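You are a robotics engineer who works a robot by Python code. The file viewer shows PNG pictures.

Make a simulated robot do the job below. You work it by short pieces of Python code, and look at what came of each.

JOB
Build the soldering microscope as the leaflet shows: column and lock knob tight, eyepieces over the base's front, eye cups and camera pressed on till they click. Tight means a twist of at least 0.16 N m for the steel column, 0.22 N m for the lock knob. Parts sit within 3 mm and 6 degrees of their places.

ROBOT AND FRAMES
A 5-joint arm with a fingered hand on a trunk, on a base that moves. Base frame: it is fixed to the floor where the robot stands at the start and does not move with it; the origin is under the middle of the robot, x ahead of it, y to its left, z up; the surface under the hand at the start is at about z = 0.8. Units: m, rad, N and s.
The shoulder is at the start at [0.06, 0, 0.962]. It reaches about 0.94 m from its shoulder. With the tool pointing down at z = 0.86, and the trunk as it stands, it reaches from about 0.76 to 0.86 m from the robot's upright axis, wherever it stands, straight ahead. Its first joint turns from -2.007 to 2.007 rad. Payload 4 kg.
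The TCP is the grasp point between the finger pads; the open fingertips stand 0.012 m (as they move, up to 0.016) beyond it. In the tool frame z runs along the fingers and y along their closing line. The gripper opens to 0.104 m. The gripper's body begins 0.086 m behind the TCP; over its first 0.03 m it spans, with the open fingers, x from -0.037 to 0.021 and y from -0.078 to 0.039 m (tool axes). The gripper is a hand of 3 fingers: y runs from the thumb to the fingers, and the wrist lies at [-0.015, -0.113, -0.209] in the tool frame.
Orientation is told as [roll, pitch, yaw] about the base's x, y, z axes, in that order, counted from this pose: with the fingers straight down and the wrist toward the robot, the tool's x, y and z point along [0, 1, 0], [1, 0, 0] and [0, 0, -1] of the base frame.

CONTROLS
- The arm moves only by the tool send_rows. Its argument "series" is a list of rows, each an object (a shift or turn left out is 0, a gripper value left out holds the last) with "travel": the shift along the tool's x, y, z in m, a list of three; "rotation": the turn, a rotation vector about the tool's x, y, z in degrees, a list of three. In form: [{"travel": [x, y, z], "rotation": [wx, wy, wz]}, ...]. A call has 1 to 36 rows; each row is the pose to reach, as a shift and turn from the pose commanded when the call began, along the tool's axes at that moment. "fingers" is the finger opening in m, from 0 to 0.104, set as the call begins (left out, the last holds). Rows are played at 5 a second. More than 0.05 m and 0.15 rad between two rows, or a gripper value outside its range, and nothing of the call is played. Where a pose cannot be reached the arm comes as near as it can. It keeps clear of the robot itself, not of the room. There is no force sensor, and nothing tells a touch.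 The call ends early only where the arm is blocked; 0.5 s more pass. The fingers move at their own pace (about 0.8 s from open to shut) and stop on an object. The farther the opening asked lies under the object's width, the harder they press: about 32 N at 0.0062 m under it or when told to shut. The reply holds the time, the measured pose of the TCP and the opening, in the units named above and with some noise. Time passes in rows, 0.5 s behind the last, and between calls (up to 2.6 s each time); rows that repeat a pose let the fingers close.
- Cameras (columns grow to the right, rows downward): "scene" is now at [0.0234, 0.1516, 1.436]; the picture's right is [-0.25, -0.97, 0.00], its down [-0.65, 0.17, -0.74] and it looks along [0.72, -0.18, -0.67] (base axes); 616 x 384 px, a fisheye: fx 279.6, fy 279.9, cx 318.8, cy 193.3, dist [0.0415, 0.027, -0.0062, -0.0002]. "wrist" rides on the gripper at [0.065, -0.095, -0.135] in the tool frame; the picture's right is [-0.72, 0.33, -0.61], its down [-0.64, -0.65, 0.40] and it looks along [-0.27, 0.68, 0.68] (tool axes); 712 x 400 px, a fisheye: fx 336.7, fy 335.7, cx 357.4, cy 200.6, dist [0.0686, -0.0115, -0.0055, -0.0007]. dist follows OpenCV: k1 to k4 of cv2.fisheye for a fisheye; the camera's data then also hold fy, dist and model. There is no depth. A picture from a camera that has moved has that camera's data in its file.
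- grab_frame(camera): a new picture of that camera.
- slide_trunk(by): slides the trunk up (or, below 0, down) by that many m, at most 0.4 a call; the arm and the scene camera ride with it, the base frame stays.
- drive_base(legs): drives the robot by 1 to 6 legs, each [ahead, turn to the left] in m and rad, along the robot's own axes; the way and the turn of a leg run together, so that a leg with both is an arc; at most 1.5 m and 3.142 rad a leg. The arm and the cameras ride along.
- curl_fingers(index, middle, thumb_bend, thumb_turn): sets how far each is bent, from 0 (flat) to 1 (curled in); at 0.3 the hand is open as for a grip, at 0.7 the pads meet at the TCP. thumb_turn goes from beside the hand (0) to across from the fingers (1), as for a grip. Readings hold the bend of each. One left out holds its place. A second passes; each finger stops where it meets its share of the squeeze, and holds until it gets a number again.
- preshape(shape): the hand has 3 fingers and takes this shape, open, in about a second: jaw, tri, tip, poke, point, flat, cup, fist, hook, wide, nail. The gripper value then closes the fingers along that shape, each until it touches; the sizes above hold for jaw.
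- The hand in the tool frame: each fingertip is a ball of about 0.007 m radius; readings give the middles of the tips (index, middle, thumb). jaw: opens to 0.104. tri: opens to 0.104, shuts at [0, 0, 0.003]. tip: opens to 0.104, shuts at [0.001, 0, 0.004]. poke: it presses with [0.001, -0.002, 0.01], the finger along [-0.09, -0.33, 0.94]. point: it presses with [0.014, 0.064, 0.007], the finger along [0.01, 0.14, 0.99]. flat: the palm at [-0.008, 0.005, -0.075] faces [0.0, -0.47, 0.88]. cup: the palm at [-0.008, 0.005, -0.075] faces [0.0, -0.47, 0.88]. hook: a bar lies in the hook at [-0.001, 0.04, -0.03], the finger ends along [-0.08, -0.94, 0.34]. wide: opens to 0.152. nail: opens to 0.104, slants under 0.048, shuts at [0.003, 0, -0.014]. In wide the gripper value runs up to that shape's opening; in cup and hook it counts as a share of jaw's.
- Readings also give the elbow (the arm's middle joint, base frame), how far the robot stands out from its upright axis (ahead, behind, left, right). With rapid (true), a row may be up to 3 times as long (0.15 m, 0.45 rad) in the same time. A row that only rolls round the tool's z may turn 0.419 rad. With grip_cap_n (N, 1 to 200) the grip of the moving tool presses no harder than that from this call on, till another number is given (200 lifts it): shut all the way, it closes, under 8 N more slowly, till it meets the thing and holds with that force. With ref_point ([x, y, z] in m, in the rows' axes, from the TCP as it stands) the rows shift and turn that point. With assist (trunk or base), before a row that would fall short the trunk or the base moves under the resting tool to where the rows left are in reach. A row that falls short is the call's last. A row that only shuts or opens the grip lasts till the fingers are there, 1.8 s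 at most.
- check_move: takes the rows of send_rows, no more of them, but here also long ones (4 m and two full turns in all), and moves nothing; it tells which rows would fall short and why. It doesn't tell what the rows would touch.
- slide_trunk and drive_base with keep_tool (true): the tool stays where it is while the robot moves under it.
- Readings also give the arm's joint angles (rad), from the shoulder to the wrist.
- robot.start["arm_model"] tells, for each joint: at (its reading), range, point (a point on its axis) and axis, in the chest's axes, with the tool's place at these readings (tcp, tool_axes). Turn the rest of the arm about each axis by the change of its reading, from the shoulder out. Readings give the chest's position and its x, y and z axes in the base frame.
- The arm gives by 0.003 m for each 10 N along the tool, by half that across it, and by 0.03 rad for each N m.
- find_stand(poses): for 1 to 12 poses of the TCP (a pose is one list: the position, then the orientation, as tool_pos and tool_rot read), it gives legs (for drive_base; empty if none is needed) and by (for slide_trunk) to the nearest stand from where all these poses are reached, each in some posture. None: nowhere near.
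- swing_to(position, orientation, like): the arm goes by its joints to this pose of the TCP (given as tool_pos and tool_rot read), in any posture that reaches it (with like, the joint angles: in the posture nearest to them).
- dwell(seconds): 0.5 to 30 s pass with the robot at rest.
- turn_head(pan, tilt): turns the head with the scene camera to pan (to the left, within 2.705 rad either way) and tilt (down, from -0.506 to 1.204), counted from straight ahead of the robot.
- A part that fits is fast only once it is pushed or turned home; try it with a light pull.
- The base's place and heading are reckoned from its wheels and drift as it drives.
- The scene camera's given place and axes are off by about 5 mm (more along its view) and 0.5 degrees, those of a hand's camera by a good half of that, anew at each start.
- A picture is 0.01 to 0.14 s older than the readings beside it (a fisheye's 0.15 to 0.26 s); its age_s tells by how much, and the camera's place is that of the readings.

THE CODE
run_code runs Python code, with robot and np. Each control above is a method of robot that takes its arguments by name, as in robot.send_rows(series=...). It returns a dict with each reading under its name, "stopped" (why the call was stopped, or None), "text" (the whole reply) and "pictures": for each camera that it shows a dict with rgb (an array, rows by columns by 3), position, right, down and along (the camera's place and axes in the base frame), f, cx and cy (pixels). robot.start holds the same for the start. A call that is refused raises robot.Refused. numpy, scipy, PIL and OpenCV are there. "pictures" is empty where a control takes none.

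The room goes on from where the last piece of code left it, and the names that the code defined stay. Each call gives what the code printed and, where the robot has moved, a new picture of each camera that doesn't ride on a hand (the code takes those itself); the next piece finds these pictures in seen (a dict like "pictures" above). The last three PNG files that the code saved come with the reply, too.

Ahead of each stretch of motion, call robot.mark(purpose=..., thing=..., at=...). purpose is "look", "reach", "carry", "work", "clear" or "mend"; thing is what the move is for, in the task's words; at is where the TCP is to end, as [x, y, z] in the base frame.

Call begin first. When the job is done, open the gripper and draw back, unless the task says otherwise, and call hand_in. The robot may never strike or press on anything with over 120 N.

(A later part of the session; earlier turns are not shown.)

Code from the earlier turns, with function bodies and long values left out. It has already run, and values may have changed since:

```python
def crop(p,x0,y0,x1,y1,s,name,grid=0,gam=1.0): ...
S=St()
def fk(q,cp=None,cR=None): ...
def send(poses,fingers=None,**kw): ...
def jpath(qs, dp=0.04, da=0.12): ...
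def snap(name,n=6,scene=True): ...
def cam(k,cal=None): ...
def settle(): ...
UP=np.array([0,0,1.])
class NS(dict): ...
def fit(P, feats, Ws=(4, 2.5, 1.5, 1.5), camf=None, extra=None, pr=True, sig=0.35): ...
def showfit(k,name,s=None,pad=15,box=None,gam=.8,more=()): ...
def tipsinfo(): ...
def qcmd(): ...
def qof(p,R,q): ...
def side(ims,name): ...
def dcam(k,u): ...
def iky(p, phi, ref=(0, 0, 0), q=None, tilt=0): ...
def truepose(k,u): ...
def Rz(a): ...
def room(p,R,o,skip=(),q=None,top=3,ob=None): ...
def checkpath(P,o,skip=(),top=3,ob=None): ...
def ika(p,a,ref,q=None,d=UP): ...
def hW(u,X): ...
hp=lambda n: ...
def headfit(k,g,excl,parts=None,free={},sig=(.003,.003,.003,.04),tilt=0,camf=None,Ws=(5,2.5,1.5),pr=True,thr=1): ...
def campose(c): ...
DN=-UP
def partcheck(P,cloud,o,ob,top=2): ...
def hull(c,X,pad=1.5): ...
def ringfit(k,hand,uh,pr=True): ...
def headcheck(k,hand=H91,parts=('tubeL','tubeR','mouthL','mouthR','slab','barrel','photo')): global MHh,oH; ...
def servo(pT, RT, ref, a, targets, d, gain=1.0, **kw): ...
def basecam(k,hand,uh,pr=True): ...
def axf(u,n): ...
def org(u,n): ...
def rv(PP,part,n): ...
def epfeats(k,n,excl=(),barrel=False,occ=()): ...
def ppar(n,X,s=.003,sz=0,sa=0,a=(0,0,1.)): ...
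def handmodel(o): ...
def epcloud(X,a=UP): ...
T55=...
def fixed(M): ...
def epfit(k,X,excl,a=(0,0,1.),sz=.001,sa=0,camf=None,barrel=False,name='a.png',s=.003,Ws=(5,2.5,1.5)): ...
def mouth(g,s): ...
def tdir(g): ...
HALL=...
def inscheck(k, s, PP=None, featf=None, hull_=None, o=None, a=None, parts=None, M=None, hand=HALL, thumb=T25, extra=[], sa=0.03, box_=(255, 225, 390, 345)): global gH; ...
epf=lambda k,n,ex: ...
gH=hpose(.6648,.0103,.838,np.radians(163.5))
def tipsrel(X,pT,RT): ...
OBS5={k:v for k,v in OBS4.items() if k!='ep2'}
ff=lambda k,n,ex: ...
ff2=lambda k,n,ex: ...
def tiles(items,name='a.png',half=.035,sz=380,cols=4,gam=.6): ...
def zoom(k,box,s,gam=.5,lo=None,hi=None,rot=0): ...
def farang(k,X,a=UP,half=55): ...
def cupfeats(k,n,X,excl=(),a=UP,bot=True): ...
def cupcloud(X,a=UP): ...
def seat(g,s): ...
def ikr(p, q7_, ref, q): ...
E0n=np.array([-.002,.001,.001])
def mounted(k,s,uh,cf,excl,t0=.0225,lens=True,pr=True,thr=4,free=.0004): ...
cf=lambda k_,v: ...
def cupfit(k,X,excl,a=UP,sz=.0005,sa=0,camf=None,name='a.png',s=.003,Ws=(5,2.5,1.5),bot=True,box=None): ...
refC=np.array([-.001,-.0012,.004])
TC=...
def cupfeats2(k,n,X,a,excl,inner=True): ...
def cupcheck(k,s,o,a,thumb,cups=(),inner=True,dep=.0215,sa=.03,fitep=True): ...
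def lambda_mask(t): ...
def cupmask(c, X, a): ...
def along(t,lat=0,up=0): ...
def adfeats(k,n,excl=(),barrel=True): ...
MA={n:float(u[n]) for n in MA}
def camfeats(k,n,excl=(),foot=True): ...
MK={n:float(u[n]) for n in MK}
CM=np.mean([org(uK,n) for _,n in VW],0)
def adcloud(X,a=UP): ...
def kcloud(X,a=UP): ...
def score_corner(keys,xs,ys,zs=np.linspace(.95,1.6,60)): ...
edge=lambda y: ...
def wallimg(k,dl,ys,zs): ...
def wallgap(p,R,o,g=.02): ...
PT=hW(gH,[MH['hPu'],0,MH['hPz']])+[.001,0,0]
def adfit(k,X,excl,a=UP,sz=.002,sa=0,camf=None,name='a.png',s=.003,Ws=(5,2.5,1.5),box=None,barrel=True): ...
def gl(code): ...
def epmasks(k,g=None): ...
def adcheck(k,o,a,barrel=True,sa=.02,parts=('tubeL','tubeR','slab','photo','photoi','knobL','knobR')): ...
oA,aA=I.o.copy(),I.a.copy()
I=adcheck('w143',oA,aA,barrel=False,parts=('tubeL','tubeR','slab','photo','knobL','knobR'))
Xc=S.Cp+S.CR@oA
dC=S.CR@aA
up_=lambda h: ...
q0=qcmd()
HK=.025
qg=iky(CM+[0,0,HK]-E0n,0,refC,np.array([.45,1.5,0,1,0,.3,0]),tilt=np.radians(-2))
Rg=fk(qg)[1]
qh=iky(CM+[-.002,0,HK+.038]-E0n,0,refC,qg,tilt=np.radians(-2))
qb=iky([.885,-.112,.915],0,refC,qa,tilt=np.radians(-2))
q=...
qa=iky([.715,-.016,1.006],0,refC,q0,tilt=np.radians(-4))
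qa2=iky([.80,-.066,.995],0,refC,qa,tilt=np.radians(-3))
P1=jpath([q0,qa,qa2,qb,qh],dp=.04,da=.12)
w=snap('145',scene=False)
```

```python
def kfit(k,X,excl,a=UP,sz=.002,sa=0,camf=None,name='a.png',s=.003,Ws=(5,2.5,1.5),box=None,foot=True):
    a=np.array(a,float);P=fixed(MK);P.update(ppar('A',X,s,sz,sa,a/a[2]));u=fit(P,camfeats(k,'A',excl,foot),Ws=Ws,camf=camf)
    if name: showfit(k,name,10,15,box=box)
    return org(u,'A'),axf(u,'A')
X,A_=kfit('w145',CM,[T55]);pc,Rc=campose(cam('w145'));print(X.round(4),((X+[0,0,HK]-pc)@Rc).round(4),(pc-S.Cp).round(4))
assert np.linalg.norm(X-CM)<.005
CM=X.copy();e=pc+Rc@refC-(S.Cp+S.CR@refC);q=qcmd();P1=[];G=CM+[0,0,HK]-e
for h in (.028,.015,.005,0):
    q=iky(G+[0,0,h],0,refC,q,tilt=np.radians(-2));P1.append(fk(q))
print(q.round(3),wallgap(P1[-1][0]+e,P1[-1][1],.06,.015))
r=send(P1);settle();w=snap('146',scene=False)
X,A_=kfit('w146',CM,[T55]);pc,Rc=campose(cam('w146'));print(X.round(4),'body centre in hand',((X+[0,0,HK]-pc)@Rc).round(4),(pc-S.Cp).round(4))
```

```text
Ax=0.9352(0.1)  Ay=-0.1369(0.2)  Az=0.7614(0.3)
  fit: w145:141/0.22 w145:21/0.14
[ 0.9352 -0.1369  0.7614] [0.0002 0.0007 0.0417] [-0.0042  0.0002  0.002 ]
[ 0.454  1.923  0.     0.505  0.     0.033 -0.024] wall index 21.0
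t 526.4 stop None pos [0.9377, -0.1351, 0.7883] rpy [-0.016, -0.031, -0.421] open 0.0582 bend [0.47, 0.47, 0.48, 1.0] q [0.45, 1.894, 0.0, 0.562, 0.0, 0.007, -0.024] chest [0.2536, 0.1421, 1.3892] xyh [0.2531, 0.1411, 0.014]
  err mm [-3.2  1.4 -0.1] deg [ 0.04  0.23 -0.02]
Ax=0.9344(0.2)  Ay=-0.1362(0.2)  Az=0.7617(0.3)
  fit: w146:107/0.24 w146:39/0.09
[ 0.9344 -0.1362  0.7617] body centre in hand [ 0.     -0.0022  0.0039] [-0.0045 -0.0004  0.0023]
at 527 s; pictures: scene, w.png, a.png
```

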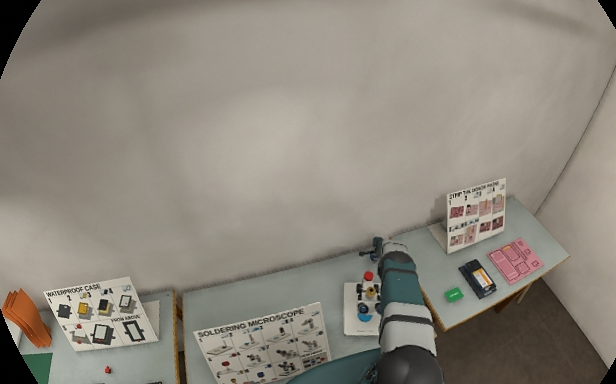

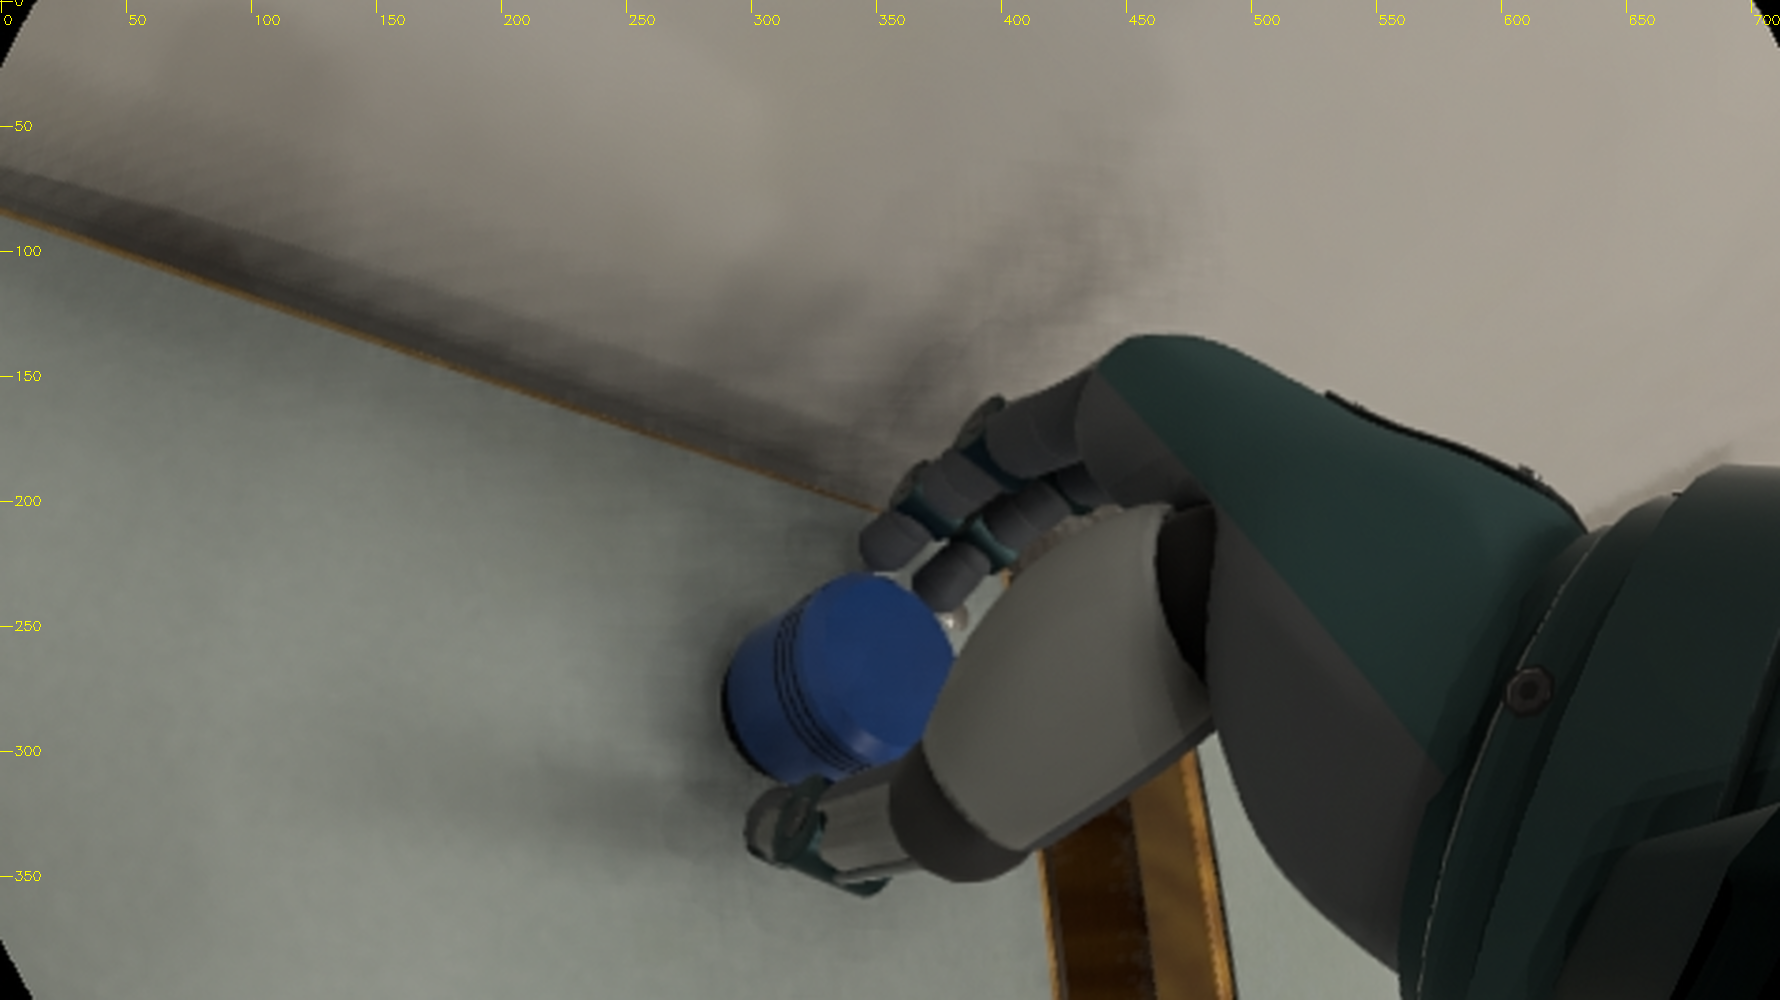

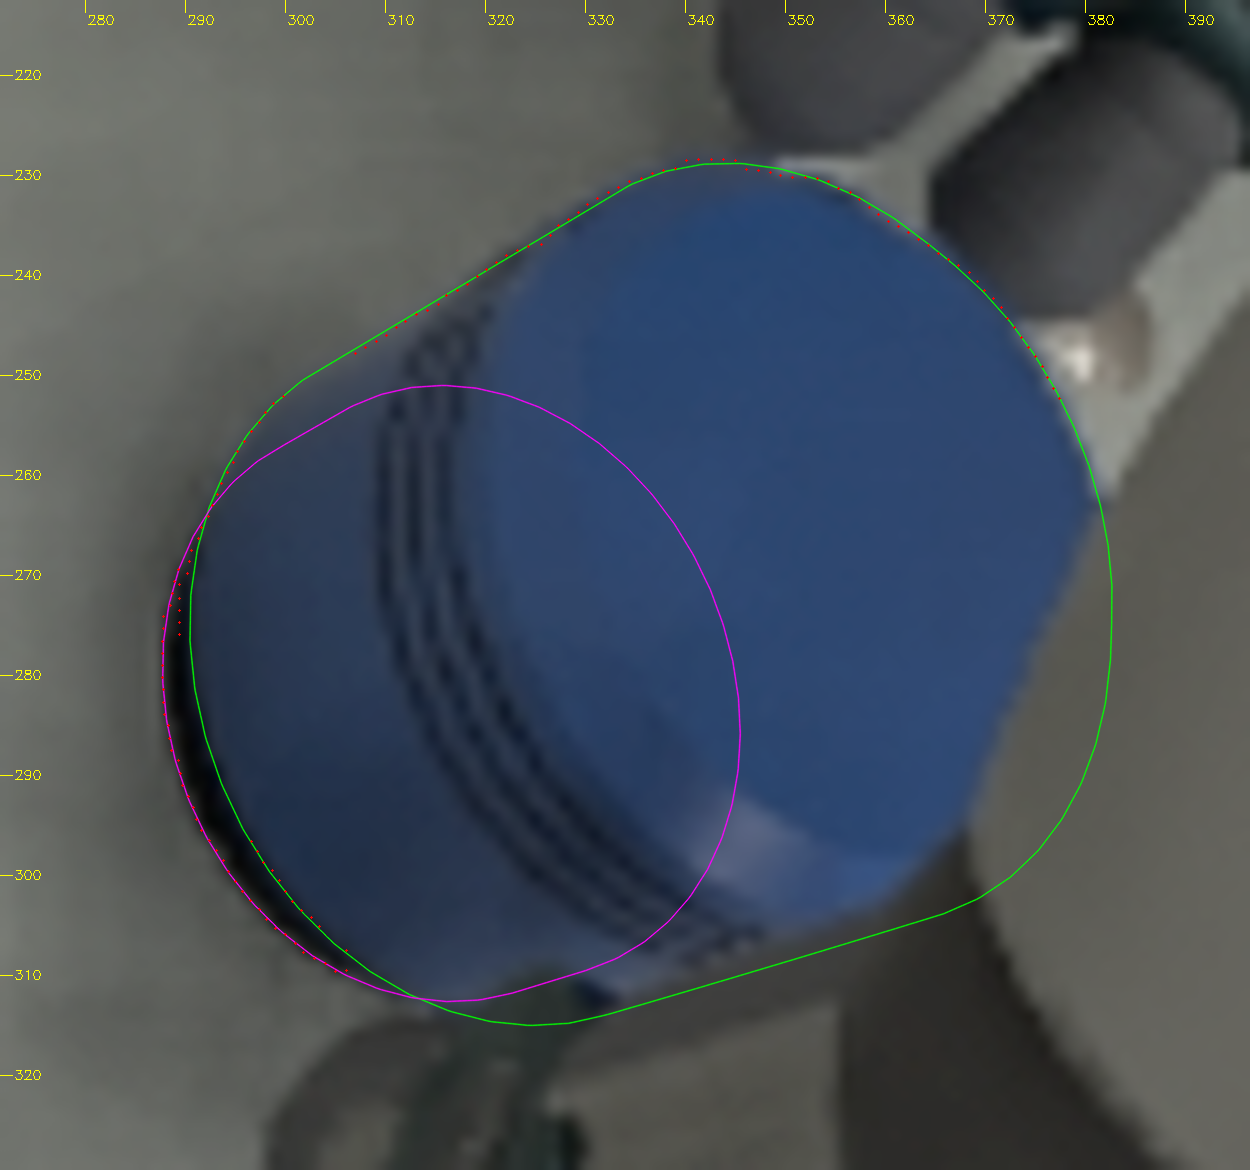

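```python
r=send([(S.Cp,S.CR)]*3,fingers=0,grip_cap_n=6);tipsinfo()
if r['stopped'] is None and .028<r['opening']<.044:
    robot.mark(purpose='carry',thing='camera',at=[float(x) for x in PT+[0,0,.044]])
    q=qcmd();X0=S.Cp+S.CR@refC;P1=[]
    for dx in ([0,0,.003],[-.001,0,.011],[-.005,.002,.025],[-.011,.005,.04]):
        q=iky(X0+dx,0,refC,q,tilt=np.radians(-2));P1.append(fk(q))
    r=send(P1,grip_cap_n=10);settle();w=snap('147',scene=False);tipsinfo()
    TK=TC+[-1,2]
    pc,Rc=campose(cam('w147'));aK=DN@Rg;oK=np.array([-.0005,-.002,.004])+aK*HK
    X,A_=kfit('w147',pc+Rc@oK,[TK],a=-(Rc@aK),sz=.002,sa=.04);oK=(X-pc)@Rc;aK=-A_@Rc;print(oK.round(4),aK.round(3),(DN@Rg).round(3))
```

```text
t 528.8 stop None pos [0.9378, -0.1352, 0.7883] rpy [-0.016, -0.032, -0.421] open 0.0349 bend [0.57, 0.59, 0.54, 1.0] q [0.45, 1.894, 0.0, 0.565, 0.0, 0.003, -0.024] chest [0.2536, 0.1421, 1.3892] xyh [0.2531, 0.1411, 0.014]
  err mm [-3.1  1.3 -0.1] deg [ 0.02  0.17 -0.02]
t 528.8 bend [0.57, 0.59, 0.54, 1.0] open 0.0349 tips [[0.0055, 0.0247, 0.0044], [-0.0113, 0.0204, 0.0039], [0.0006, -0.0287, 0.0029]] h [ 0.0171  0.0139 -0.0247] v [ 0.0184  0.0154 -0.015 ]
t 530.1 stop None pos [0.9266, -0.131, 0.8289] rpy [-0.014, -0.036, -0.421] open 0.0329 bend [0.58, 0.6, 0.55, 1.0] q [0.45, 1.674, 0.0, 0.92, 0.0, -0.134, -0.023] chest [0.2537, 0.1421, 1.3892] xyh [0.2531, 0.1411, 0.014]
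  err mm [-3.3  0.5  0.5] deg [ 0.04 -0.09 -0.02]
t 530.6 bend [0.58, 0.6, 0.55, 1.0] open 0.0329 tips [[0.0054, 0.0221, 0.0038], [-0.0111, 0.0195, 0.0036], [0.0006, -0.0287, 0.0029]] h [ 0.0154  0.0134 -0.0247] v [ 0.0163  0.0146 -0.015 ]
Ax=0.9231(0.2)  Ay=-0.1313(0.2)  Az=0.7988(0.4)  Aa=0.0045(8.1)  Ab=0.0157(8.6)
  fit: w147:125/0.17 w147:36/0.09
[ 0.0005 -0.0037  0.0286] [-0.001 -0.031  1.   ] [ 0.015 -0.035  0.999]
at 531 s; pictures: scene, w.png, a.png
```

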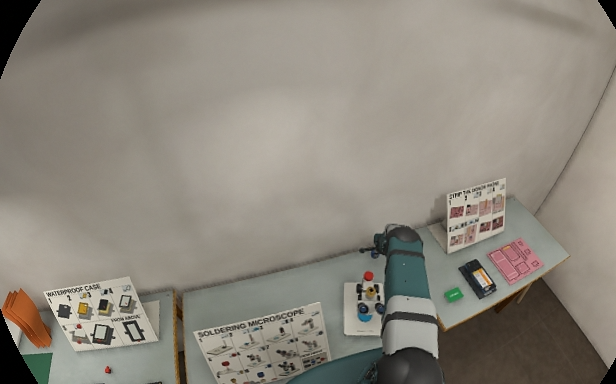

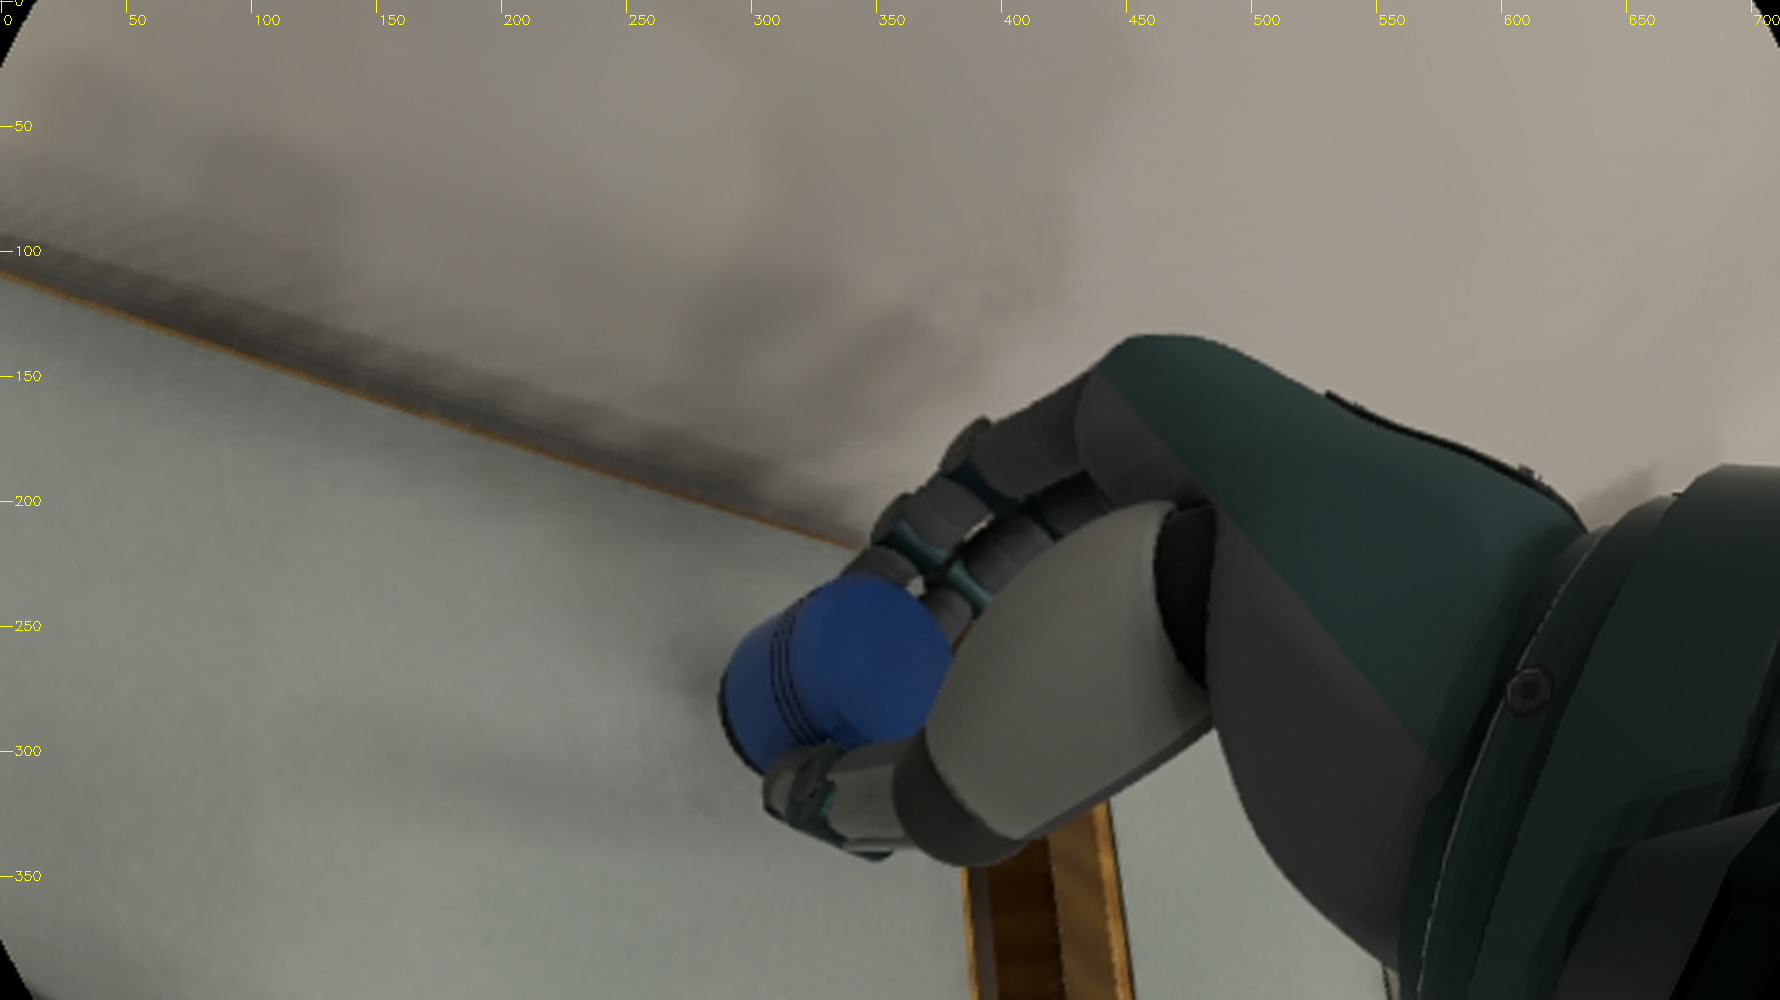

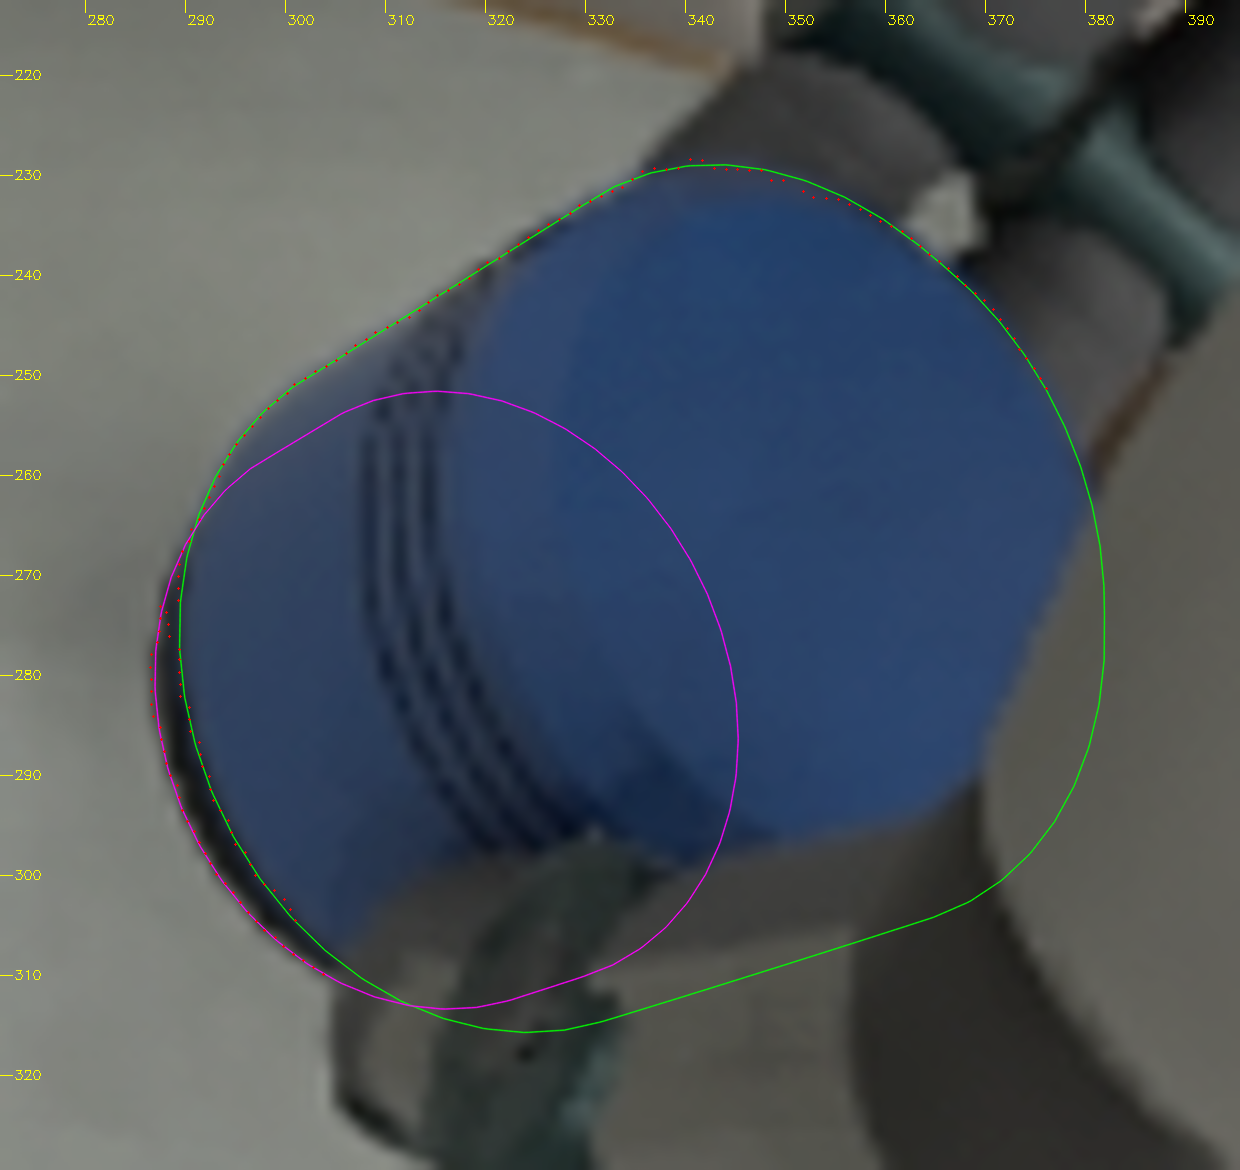

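```python
OBS5.pop('camera',None);q0=qcmd();E0p=np.array([-.003,.0015,.001]);PT2=np.array([.6800,.0047,.9518]);ST=PT2+[0,0,.0353-.0205]
qa=ika([.885,-.11,.89],aK,oK,q0,DN);qb=ika([.80,-.065,.985],aK,oK,qa,DN);qc=ika([.715,-.015,1.008],aK,oK,qb,DN)
qe=ika(ST+[.003,-.002,.032]-E0p,aK,oK,qc,DN);qf=ika(ST+[0,0,.018]-E0p,aK,oK,qc,DN)
for q in (qa,qb,qc,qe,qf): print(q.round(3),fk(q)[0].round(3))
P1=jpath([q0,qa,qb,qc,qe,qf],dp=.038,da=.12);print(len(P1));partcheck(P1,kcloud(oK,-aK),.036,OBS5,top=2)
```

```text
[ 0.456  1.318  0.     1.432  0.    -0.285  0.001] [ 0.887 -0.112  0.919]
[ 0.447  0.947  0.     1.973  0.    -0.455  0.001] [ 0.802 -0.067  1.014]
[ 0.425  0.809  0.     2.318  0.    -0.661  0.001] [ 0.717 -0.017  1.037]
[ 0.417  0.838  0.     2.398  0.    -0.77   0.001] [ 0.688 -0.     1.026]
[ 0.415  0.888  0.     2.385  0.    -0.807  0.001] [0.685 0.002 1.012]
12
[ 0.925 -0.13   0.845] part: base 119.2 lug 129.9 low 0.816 | hand: wall-index 18.3 | bench-thumb 73.6
[ 0.911 -0.123  0.878] part: lug 115.4 rod 120.4 low 0.849 | hand: wall-index 31.6 | knob-cam 87.7
[ 0.894 -0.115  0.908] part: lug 97.3 rod 102.3 low 0.879 | hand: wall-index 48.3 | knob-thumb 86.6
[ 0.876 -0.106  0.937] part: lug 84.9 rod 89.6 low 0.908 | hand: wall-index 66.4 | knob-thumb 77.9
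[ 0.857 -0.096  0.966] part: knob 77.8 collar 82.5 low 0.938 | hand: knob-thumb 74.9 | collar-thumb 83.7
[ 0.836 -0.085  0.993] part: knob 65.6 collar 77.3 low 0.964 | hand: knob-thumb 71.9 | collar-thumb 87.3
[ 0.809 -0.07   1.011] part: knob 59.7 column 73.8 low 0.982 | hand: knob-thumb 74.6 | column-thumb 87.2
[ 0.78  -0.054  1.022] part: knob 65.3 column 73.7 low 0.994 | hand: knob-thumb 82.4 | adapterM-thumb 83.3
[ 0.751 -0.037  1.034] part: adapterM 58.5 photo 71.7 low 1.005 | hand: adapterM-thumb 64.9 | photo-thumb 81.8
[ 0.72  -0.018  1.037] part: adapterM 38.2 photo 58.0 low 1.008 | hand: adapterM-thumb 53.6 | photo-thumb 74.0
[ 0.69  -0.002  1.028] part: adapterM 27.0 photo 47.8 low 1.000 | hand: adapterM-thumb 44.1 | cupR-thumb 61.3
[0.685 0.002 1.012] part: adapterM 11.0 photo 31.8 low 0.984 | hand: adapterM-thumb 28.3 | photo-thumb 48.8
at 531 s; pictures: none, as the robot has not moved
```

```python
r=send(P1);settle();w=snap('148',scene=False);tipsinfo()
def kcheck(k,o,a,dep=.0205,sa=.015,lens=False,tubes=None):
    c=cam(k);pc,Rc=campose(c);ph=hull(c,kcloud(pc+Rc@o,-(Rc@a)),2);em=epmasks(k);am=hull(c,adcloud(PT2-[0,0,dep])[adcloud(np.zeros(3))[:,2]>.0215],3)
    ub=basecam(k,[HALL,ph,am]+em,gH,pr=False);cf=lambda k_,v:dcam(k_,ub)
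    uh=headfit(k,gH,[HALL,ph,am]+em,parts=('tubeL','tubeR','slab','photo','knobL','knobR'),tilt=.005,sig=(.001,.001,.001,.02),camf=cf);i1=showfit(k,'a.png',box=(160,200,400,400))
    m=hW(uh,[uh.hPu,0,uh.hPz]);B=np.array([Rz(uh.hyaw)@[0,-1,0],-Rz(uh.hyaw)[:,0],DN])
    P=fixed(MA);P.update(ppar('A',m-[0,0,dep],.0004,.002));ua=fit(P,adfeats(k,'A',[ph,TK],False)[:3 if lens else 2],Ws=(3,2,1.5),camf=cf);i2=showfit(k,'a.png',box=(260,220,390,335));side([i1,i2],'a.png')
    st=org(ua,'A')+[0,0,MA['aZ1']]
    pT,RT=truepose(k,ub);A0=-(RT@a);P=fixed(MK);P.update(ppar('A',pT+RT@o,.001,.001,sa,A0/A0[2]));u=fit(P,camfeats(k,'A',[TK]),Ws=(3,2,1.5),camf=cf);showfit(k,'b.png',box=(260,220,390,335))
    X,A_=org(u,'A'),-axf(u,'A');o,a=(X-pT)@RT,A_@RT
    print('in hand',o.round(4),a.round(3),'| foot off seat mm (left, back, in)',(B@(X-st)*1e3).round(1),'axis deg',np.degrees(B[:2]@A_).round(1),'adapter depth %.1f'%(1e3*(m[2]-ua.Az)),'head yaw %.1f'%np.degrees(uh.hyaw),'true-cmd',((pT+RT@o-S.Cp-S.CR@o)*1e3).round(1))
    return NS(dict(p=pT,R=RT,o=o,a=a,m=st,d=DN,uh=uh,B=B,X=X,ub=ub,mouth=m))
I=kcheck('w148',oK,aK)
```

```text
t 533.3 stop None pos [0.6847, 0.0024, 1.0111] rpy [0.0, -0.03, -0.397] open 0.0335 bend [0.58, 0.6, 0.55, 1.0] q [0.41, 0.89, 0.0, 2.389, 0.0, -0.815, 0.0] chest [0.2533, 0.1411, 1.3891] xyh [0.2531, 0.1411, 0.014]
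  err mm [-0.7  0.8 -1.2] deg [-0.03  0.04  0.29]
t 533.8 bend [0.58, 0.6, 0.55, 1.0] open 0.0335 tips [[0.0054, 0.0221, 0.0038], [-0.0111, 0.0195, 0.0036], [-0.0011, -0.0285, 0.0035]] h [ 0.0154  0.0134 -0.0249] v [ 0.0163  0.0146 -0.0144]
hx=0.6655(0.3)  hy=0.0087(0.3)  hz=0.8378(0.3)  hyaw=2.8641(1.4)  hta=0.0008(2.6)  htb=0.0029(3.1)
  fit: w148:59/0.10 w148:61/0.19 w148:28/0.23 w148:47/0.23 w148:36/0.09 w148:20/0.11
Ax=0.6802(0.2)  Ay=0.0048(0.3)  Az=0.9309(0.8)
  fit: w148:49/0.16 w148:0/0.00
Ax=0.6812(0.2)  Ay=0.0038(0.2)  Az=0.9836(0.4)  Aa=0.0042(9.0)  Ab=0.0104(9.3)
  fit: w148:107/0.23 w148:34/0.28
in hand [ 0.0004 -0.0039  0.0282] [-0.012 -0.028  1.   ] | foot off seat mm (left, back, in) [ -0.6   1.2 -17.3] axis deg [-0.6 -0.1] adapter depth 20.6 head yaw 164.1 true-cmd [-1.6  0.7 -0.4]
at 534 s; pictures: scene, w.png, a.png, b.png
```

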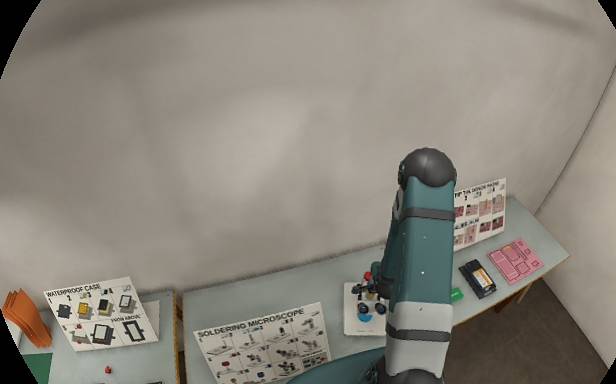

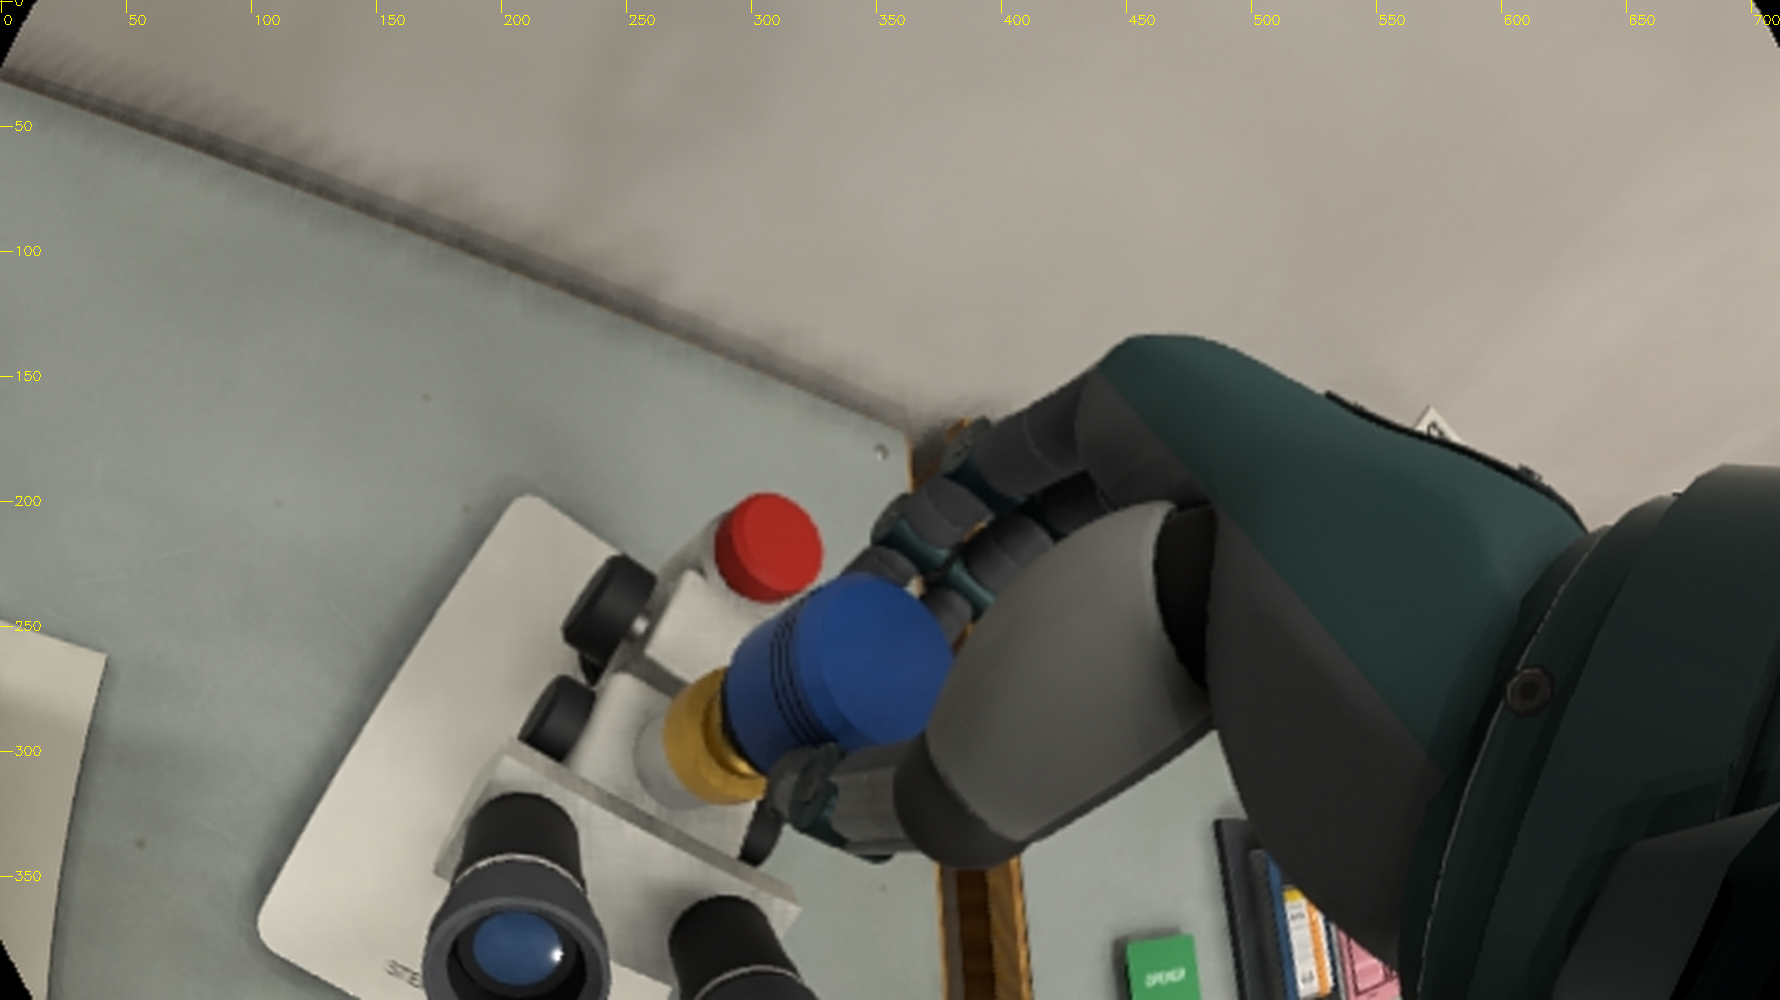

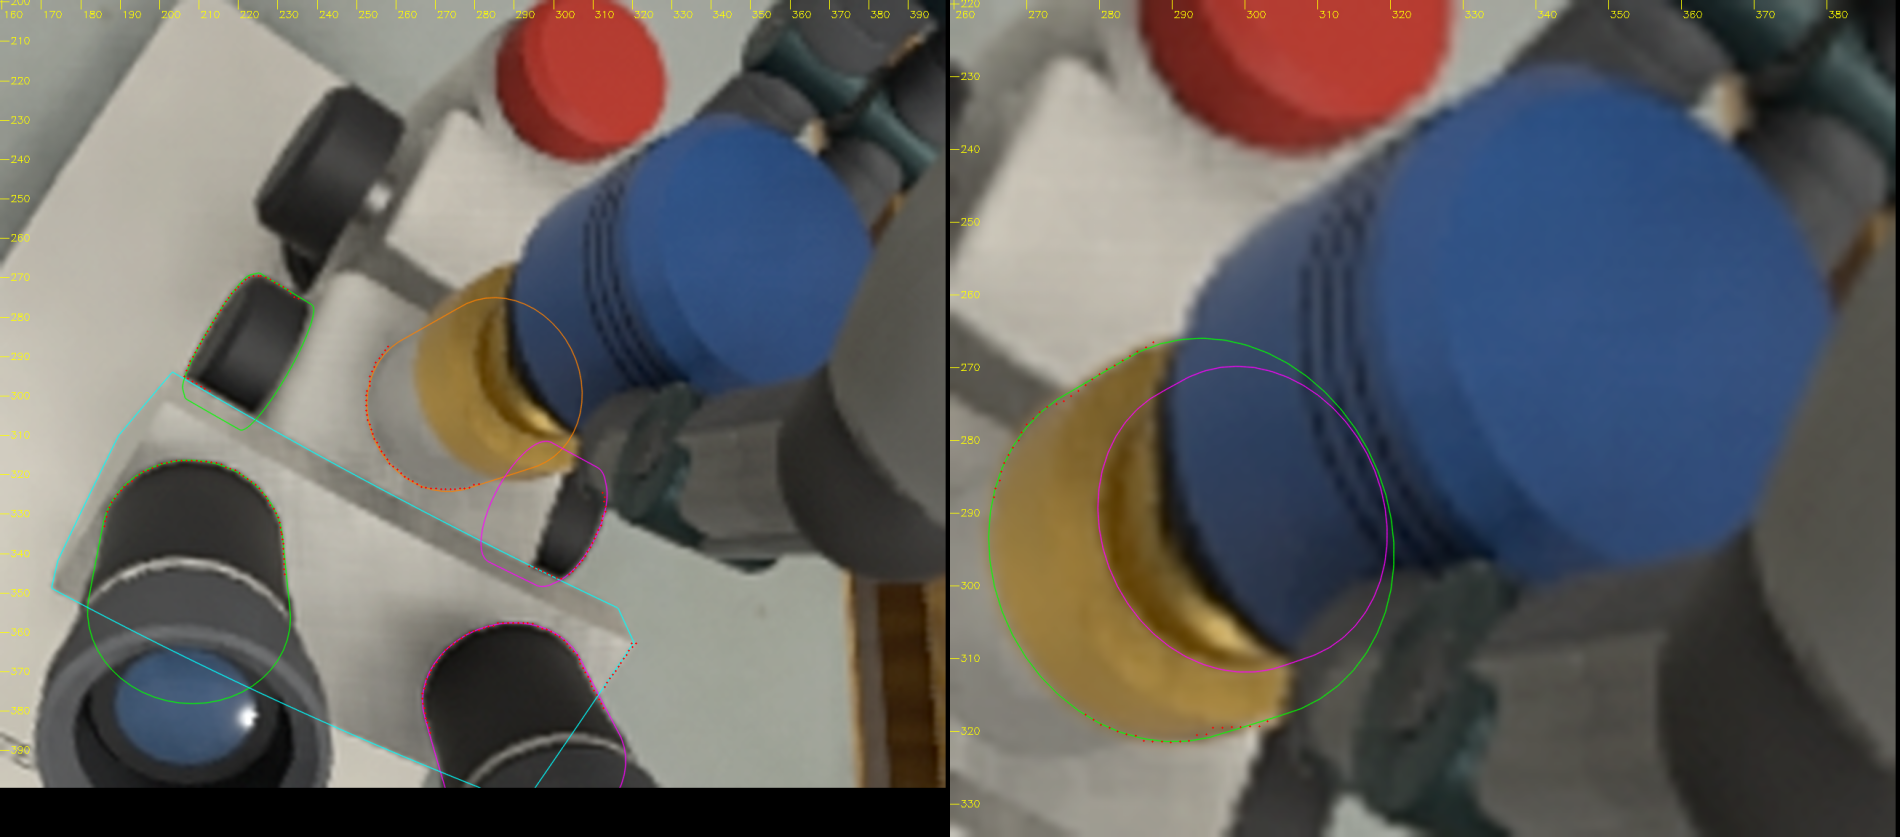

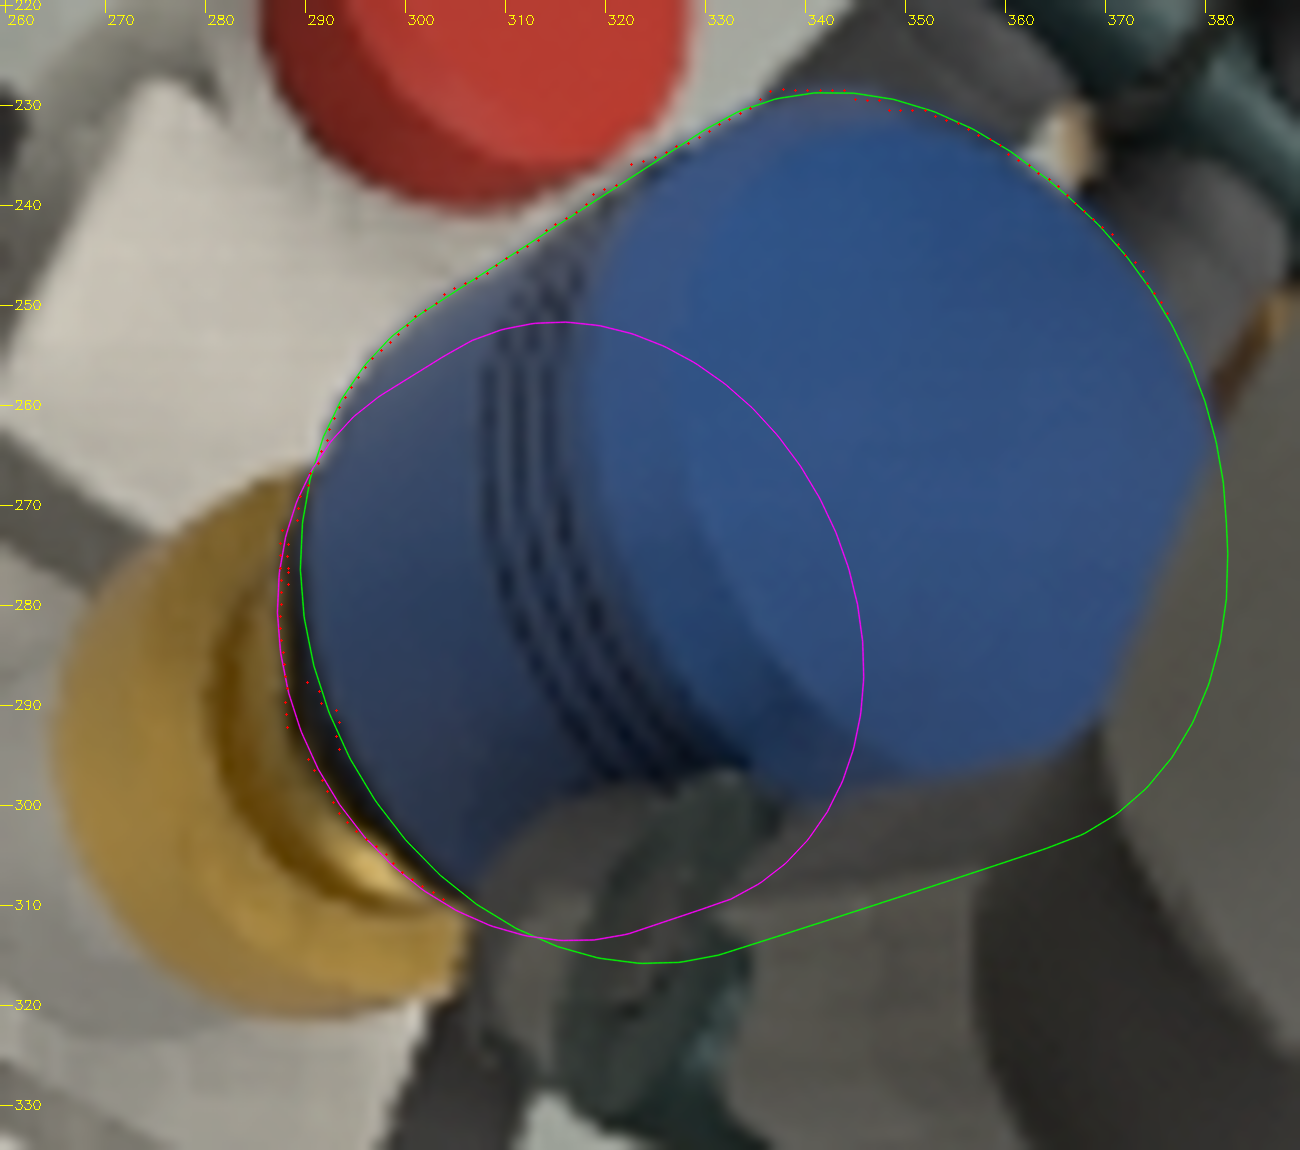

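```python
oK=np.array([.0002,-.0035,.0288]);aK=np.array([-.003,-.03,1.]);aK/=np.linalg.norm(aK)
r=servo(I.p,I.R,oK,aK,[I.m+I.d*t for t in (-.013,-.009,-.008)],I.d,grip_cap_n=12);settle();w=snap('149',scene=False);tipsinfo();I=kcheck('w149',oK,aK)
print('with held pose',(I.B@(I.p+I.R@oK-I.m)*1e3).round(1))
```

```text
t 534.8 stop None pos [0.6808, 0.005, 1.003] rpy [0.002, -0.03, -0.397] open 0.033 bend [0.58, 0.6, 0.55, 1.0] q [0.407, 0.918, 0.0, 2.382, 0.0, -0.834, 0.002] chest [0.2537, 0.1417, 1.3898] xyh [0.2531, 0.1411, 0.014]
  err mm [-3.3  2.3 -0.6] deg [-0.02  0.14  0.36]
t 535.3 bend [0.58, 0.6, 0.55, 1.0] open 0.033 tips [[0.0054, 0.0221, 0.0038], [-0.0111, 0.0195, 0.0036], [0.0003, -0.0275, 0.003]] h [ 0.0154  0.0134 -0.0238] v [ 0.0163  0.0146 -0.0142]
hx=0.6654(0.3)  hy=0.0088(0.3)  hz=0.8377(0.3)  hyaw=2.8641(1.5)  hta=0.0015(2.8)  htb=0.0020(3.4)
  fit: w149:55/0.12 w149:59/0.15 w149:28/0.32 w149:52/0.20 w149:32/0.10 w149:11/0.05
Ax=0.6800(0.2)  Ay=0.0047(0.3)  Az=0.9308(0.8)
  fit: w149:34/0.14 w149:0/0.00
Ax=0.6792(0.2)  Ay=0.0054(0.2)  Az=0.9750(0.4)  Aa=0.0038(8.7)  Ab=0.0109(9.2)
  fit: w149:102/0.14 w149:35/0.07
in hand [ 0.0003 -0.0036  0.0284] [-0.013 -0.029  1.   ] | foot off seat mm (left, back, in) [ 0.4 -1.  -8.9] axis deg [-0.7 -0. ] adapter depth 20.7 head yaw 164.1 true-cmd [-2.6  1.2 -0.1]
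with held pose [ 0.2 -0.9 -8.6]
at 535 s; pictures: scene, w.png, a.png, b.png
```

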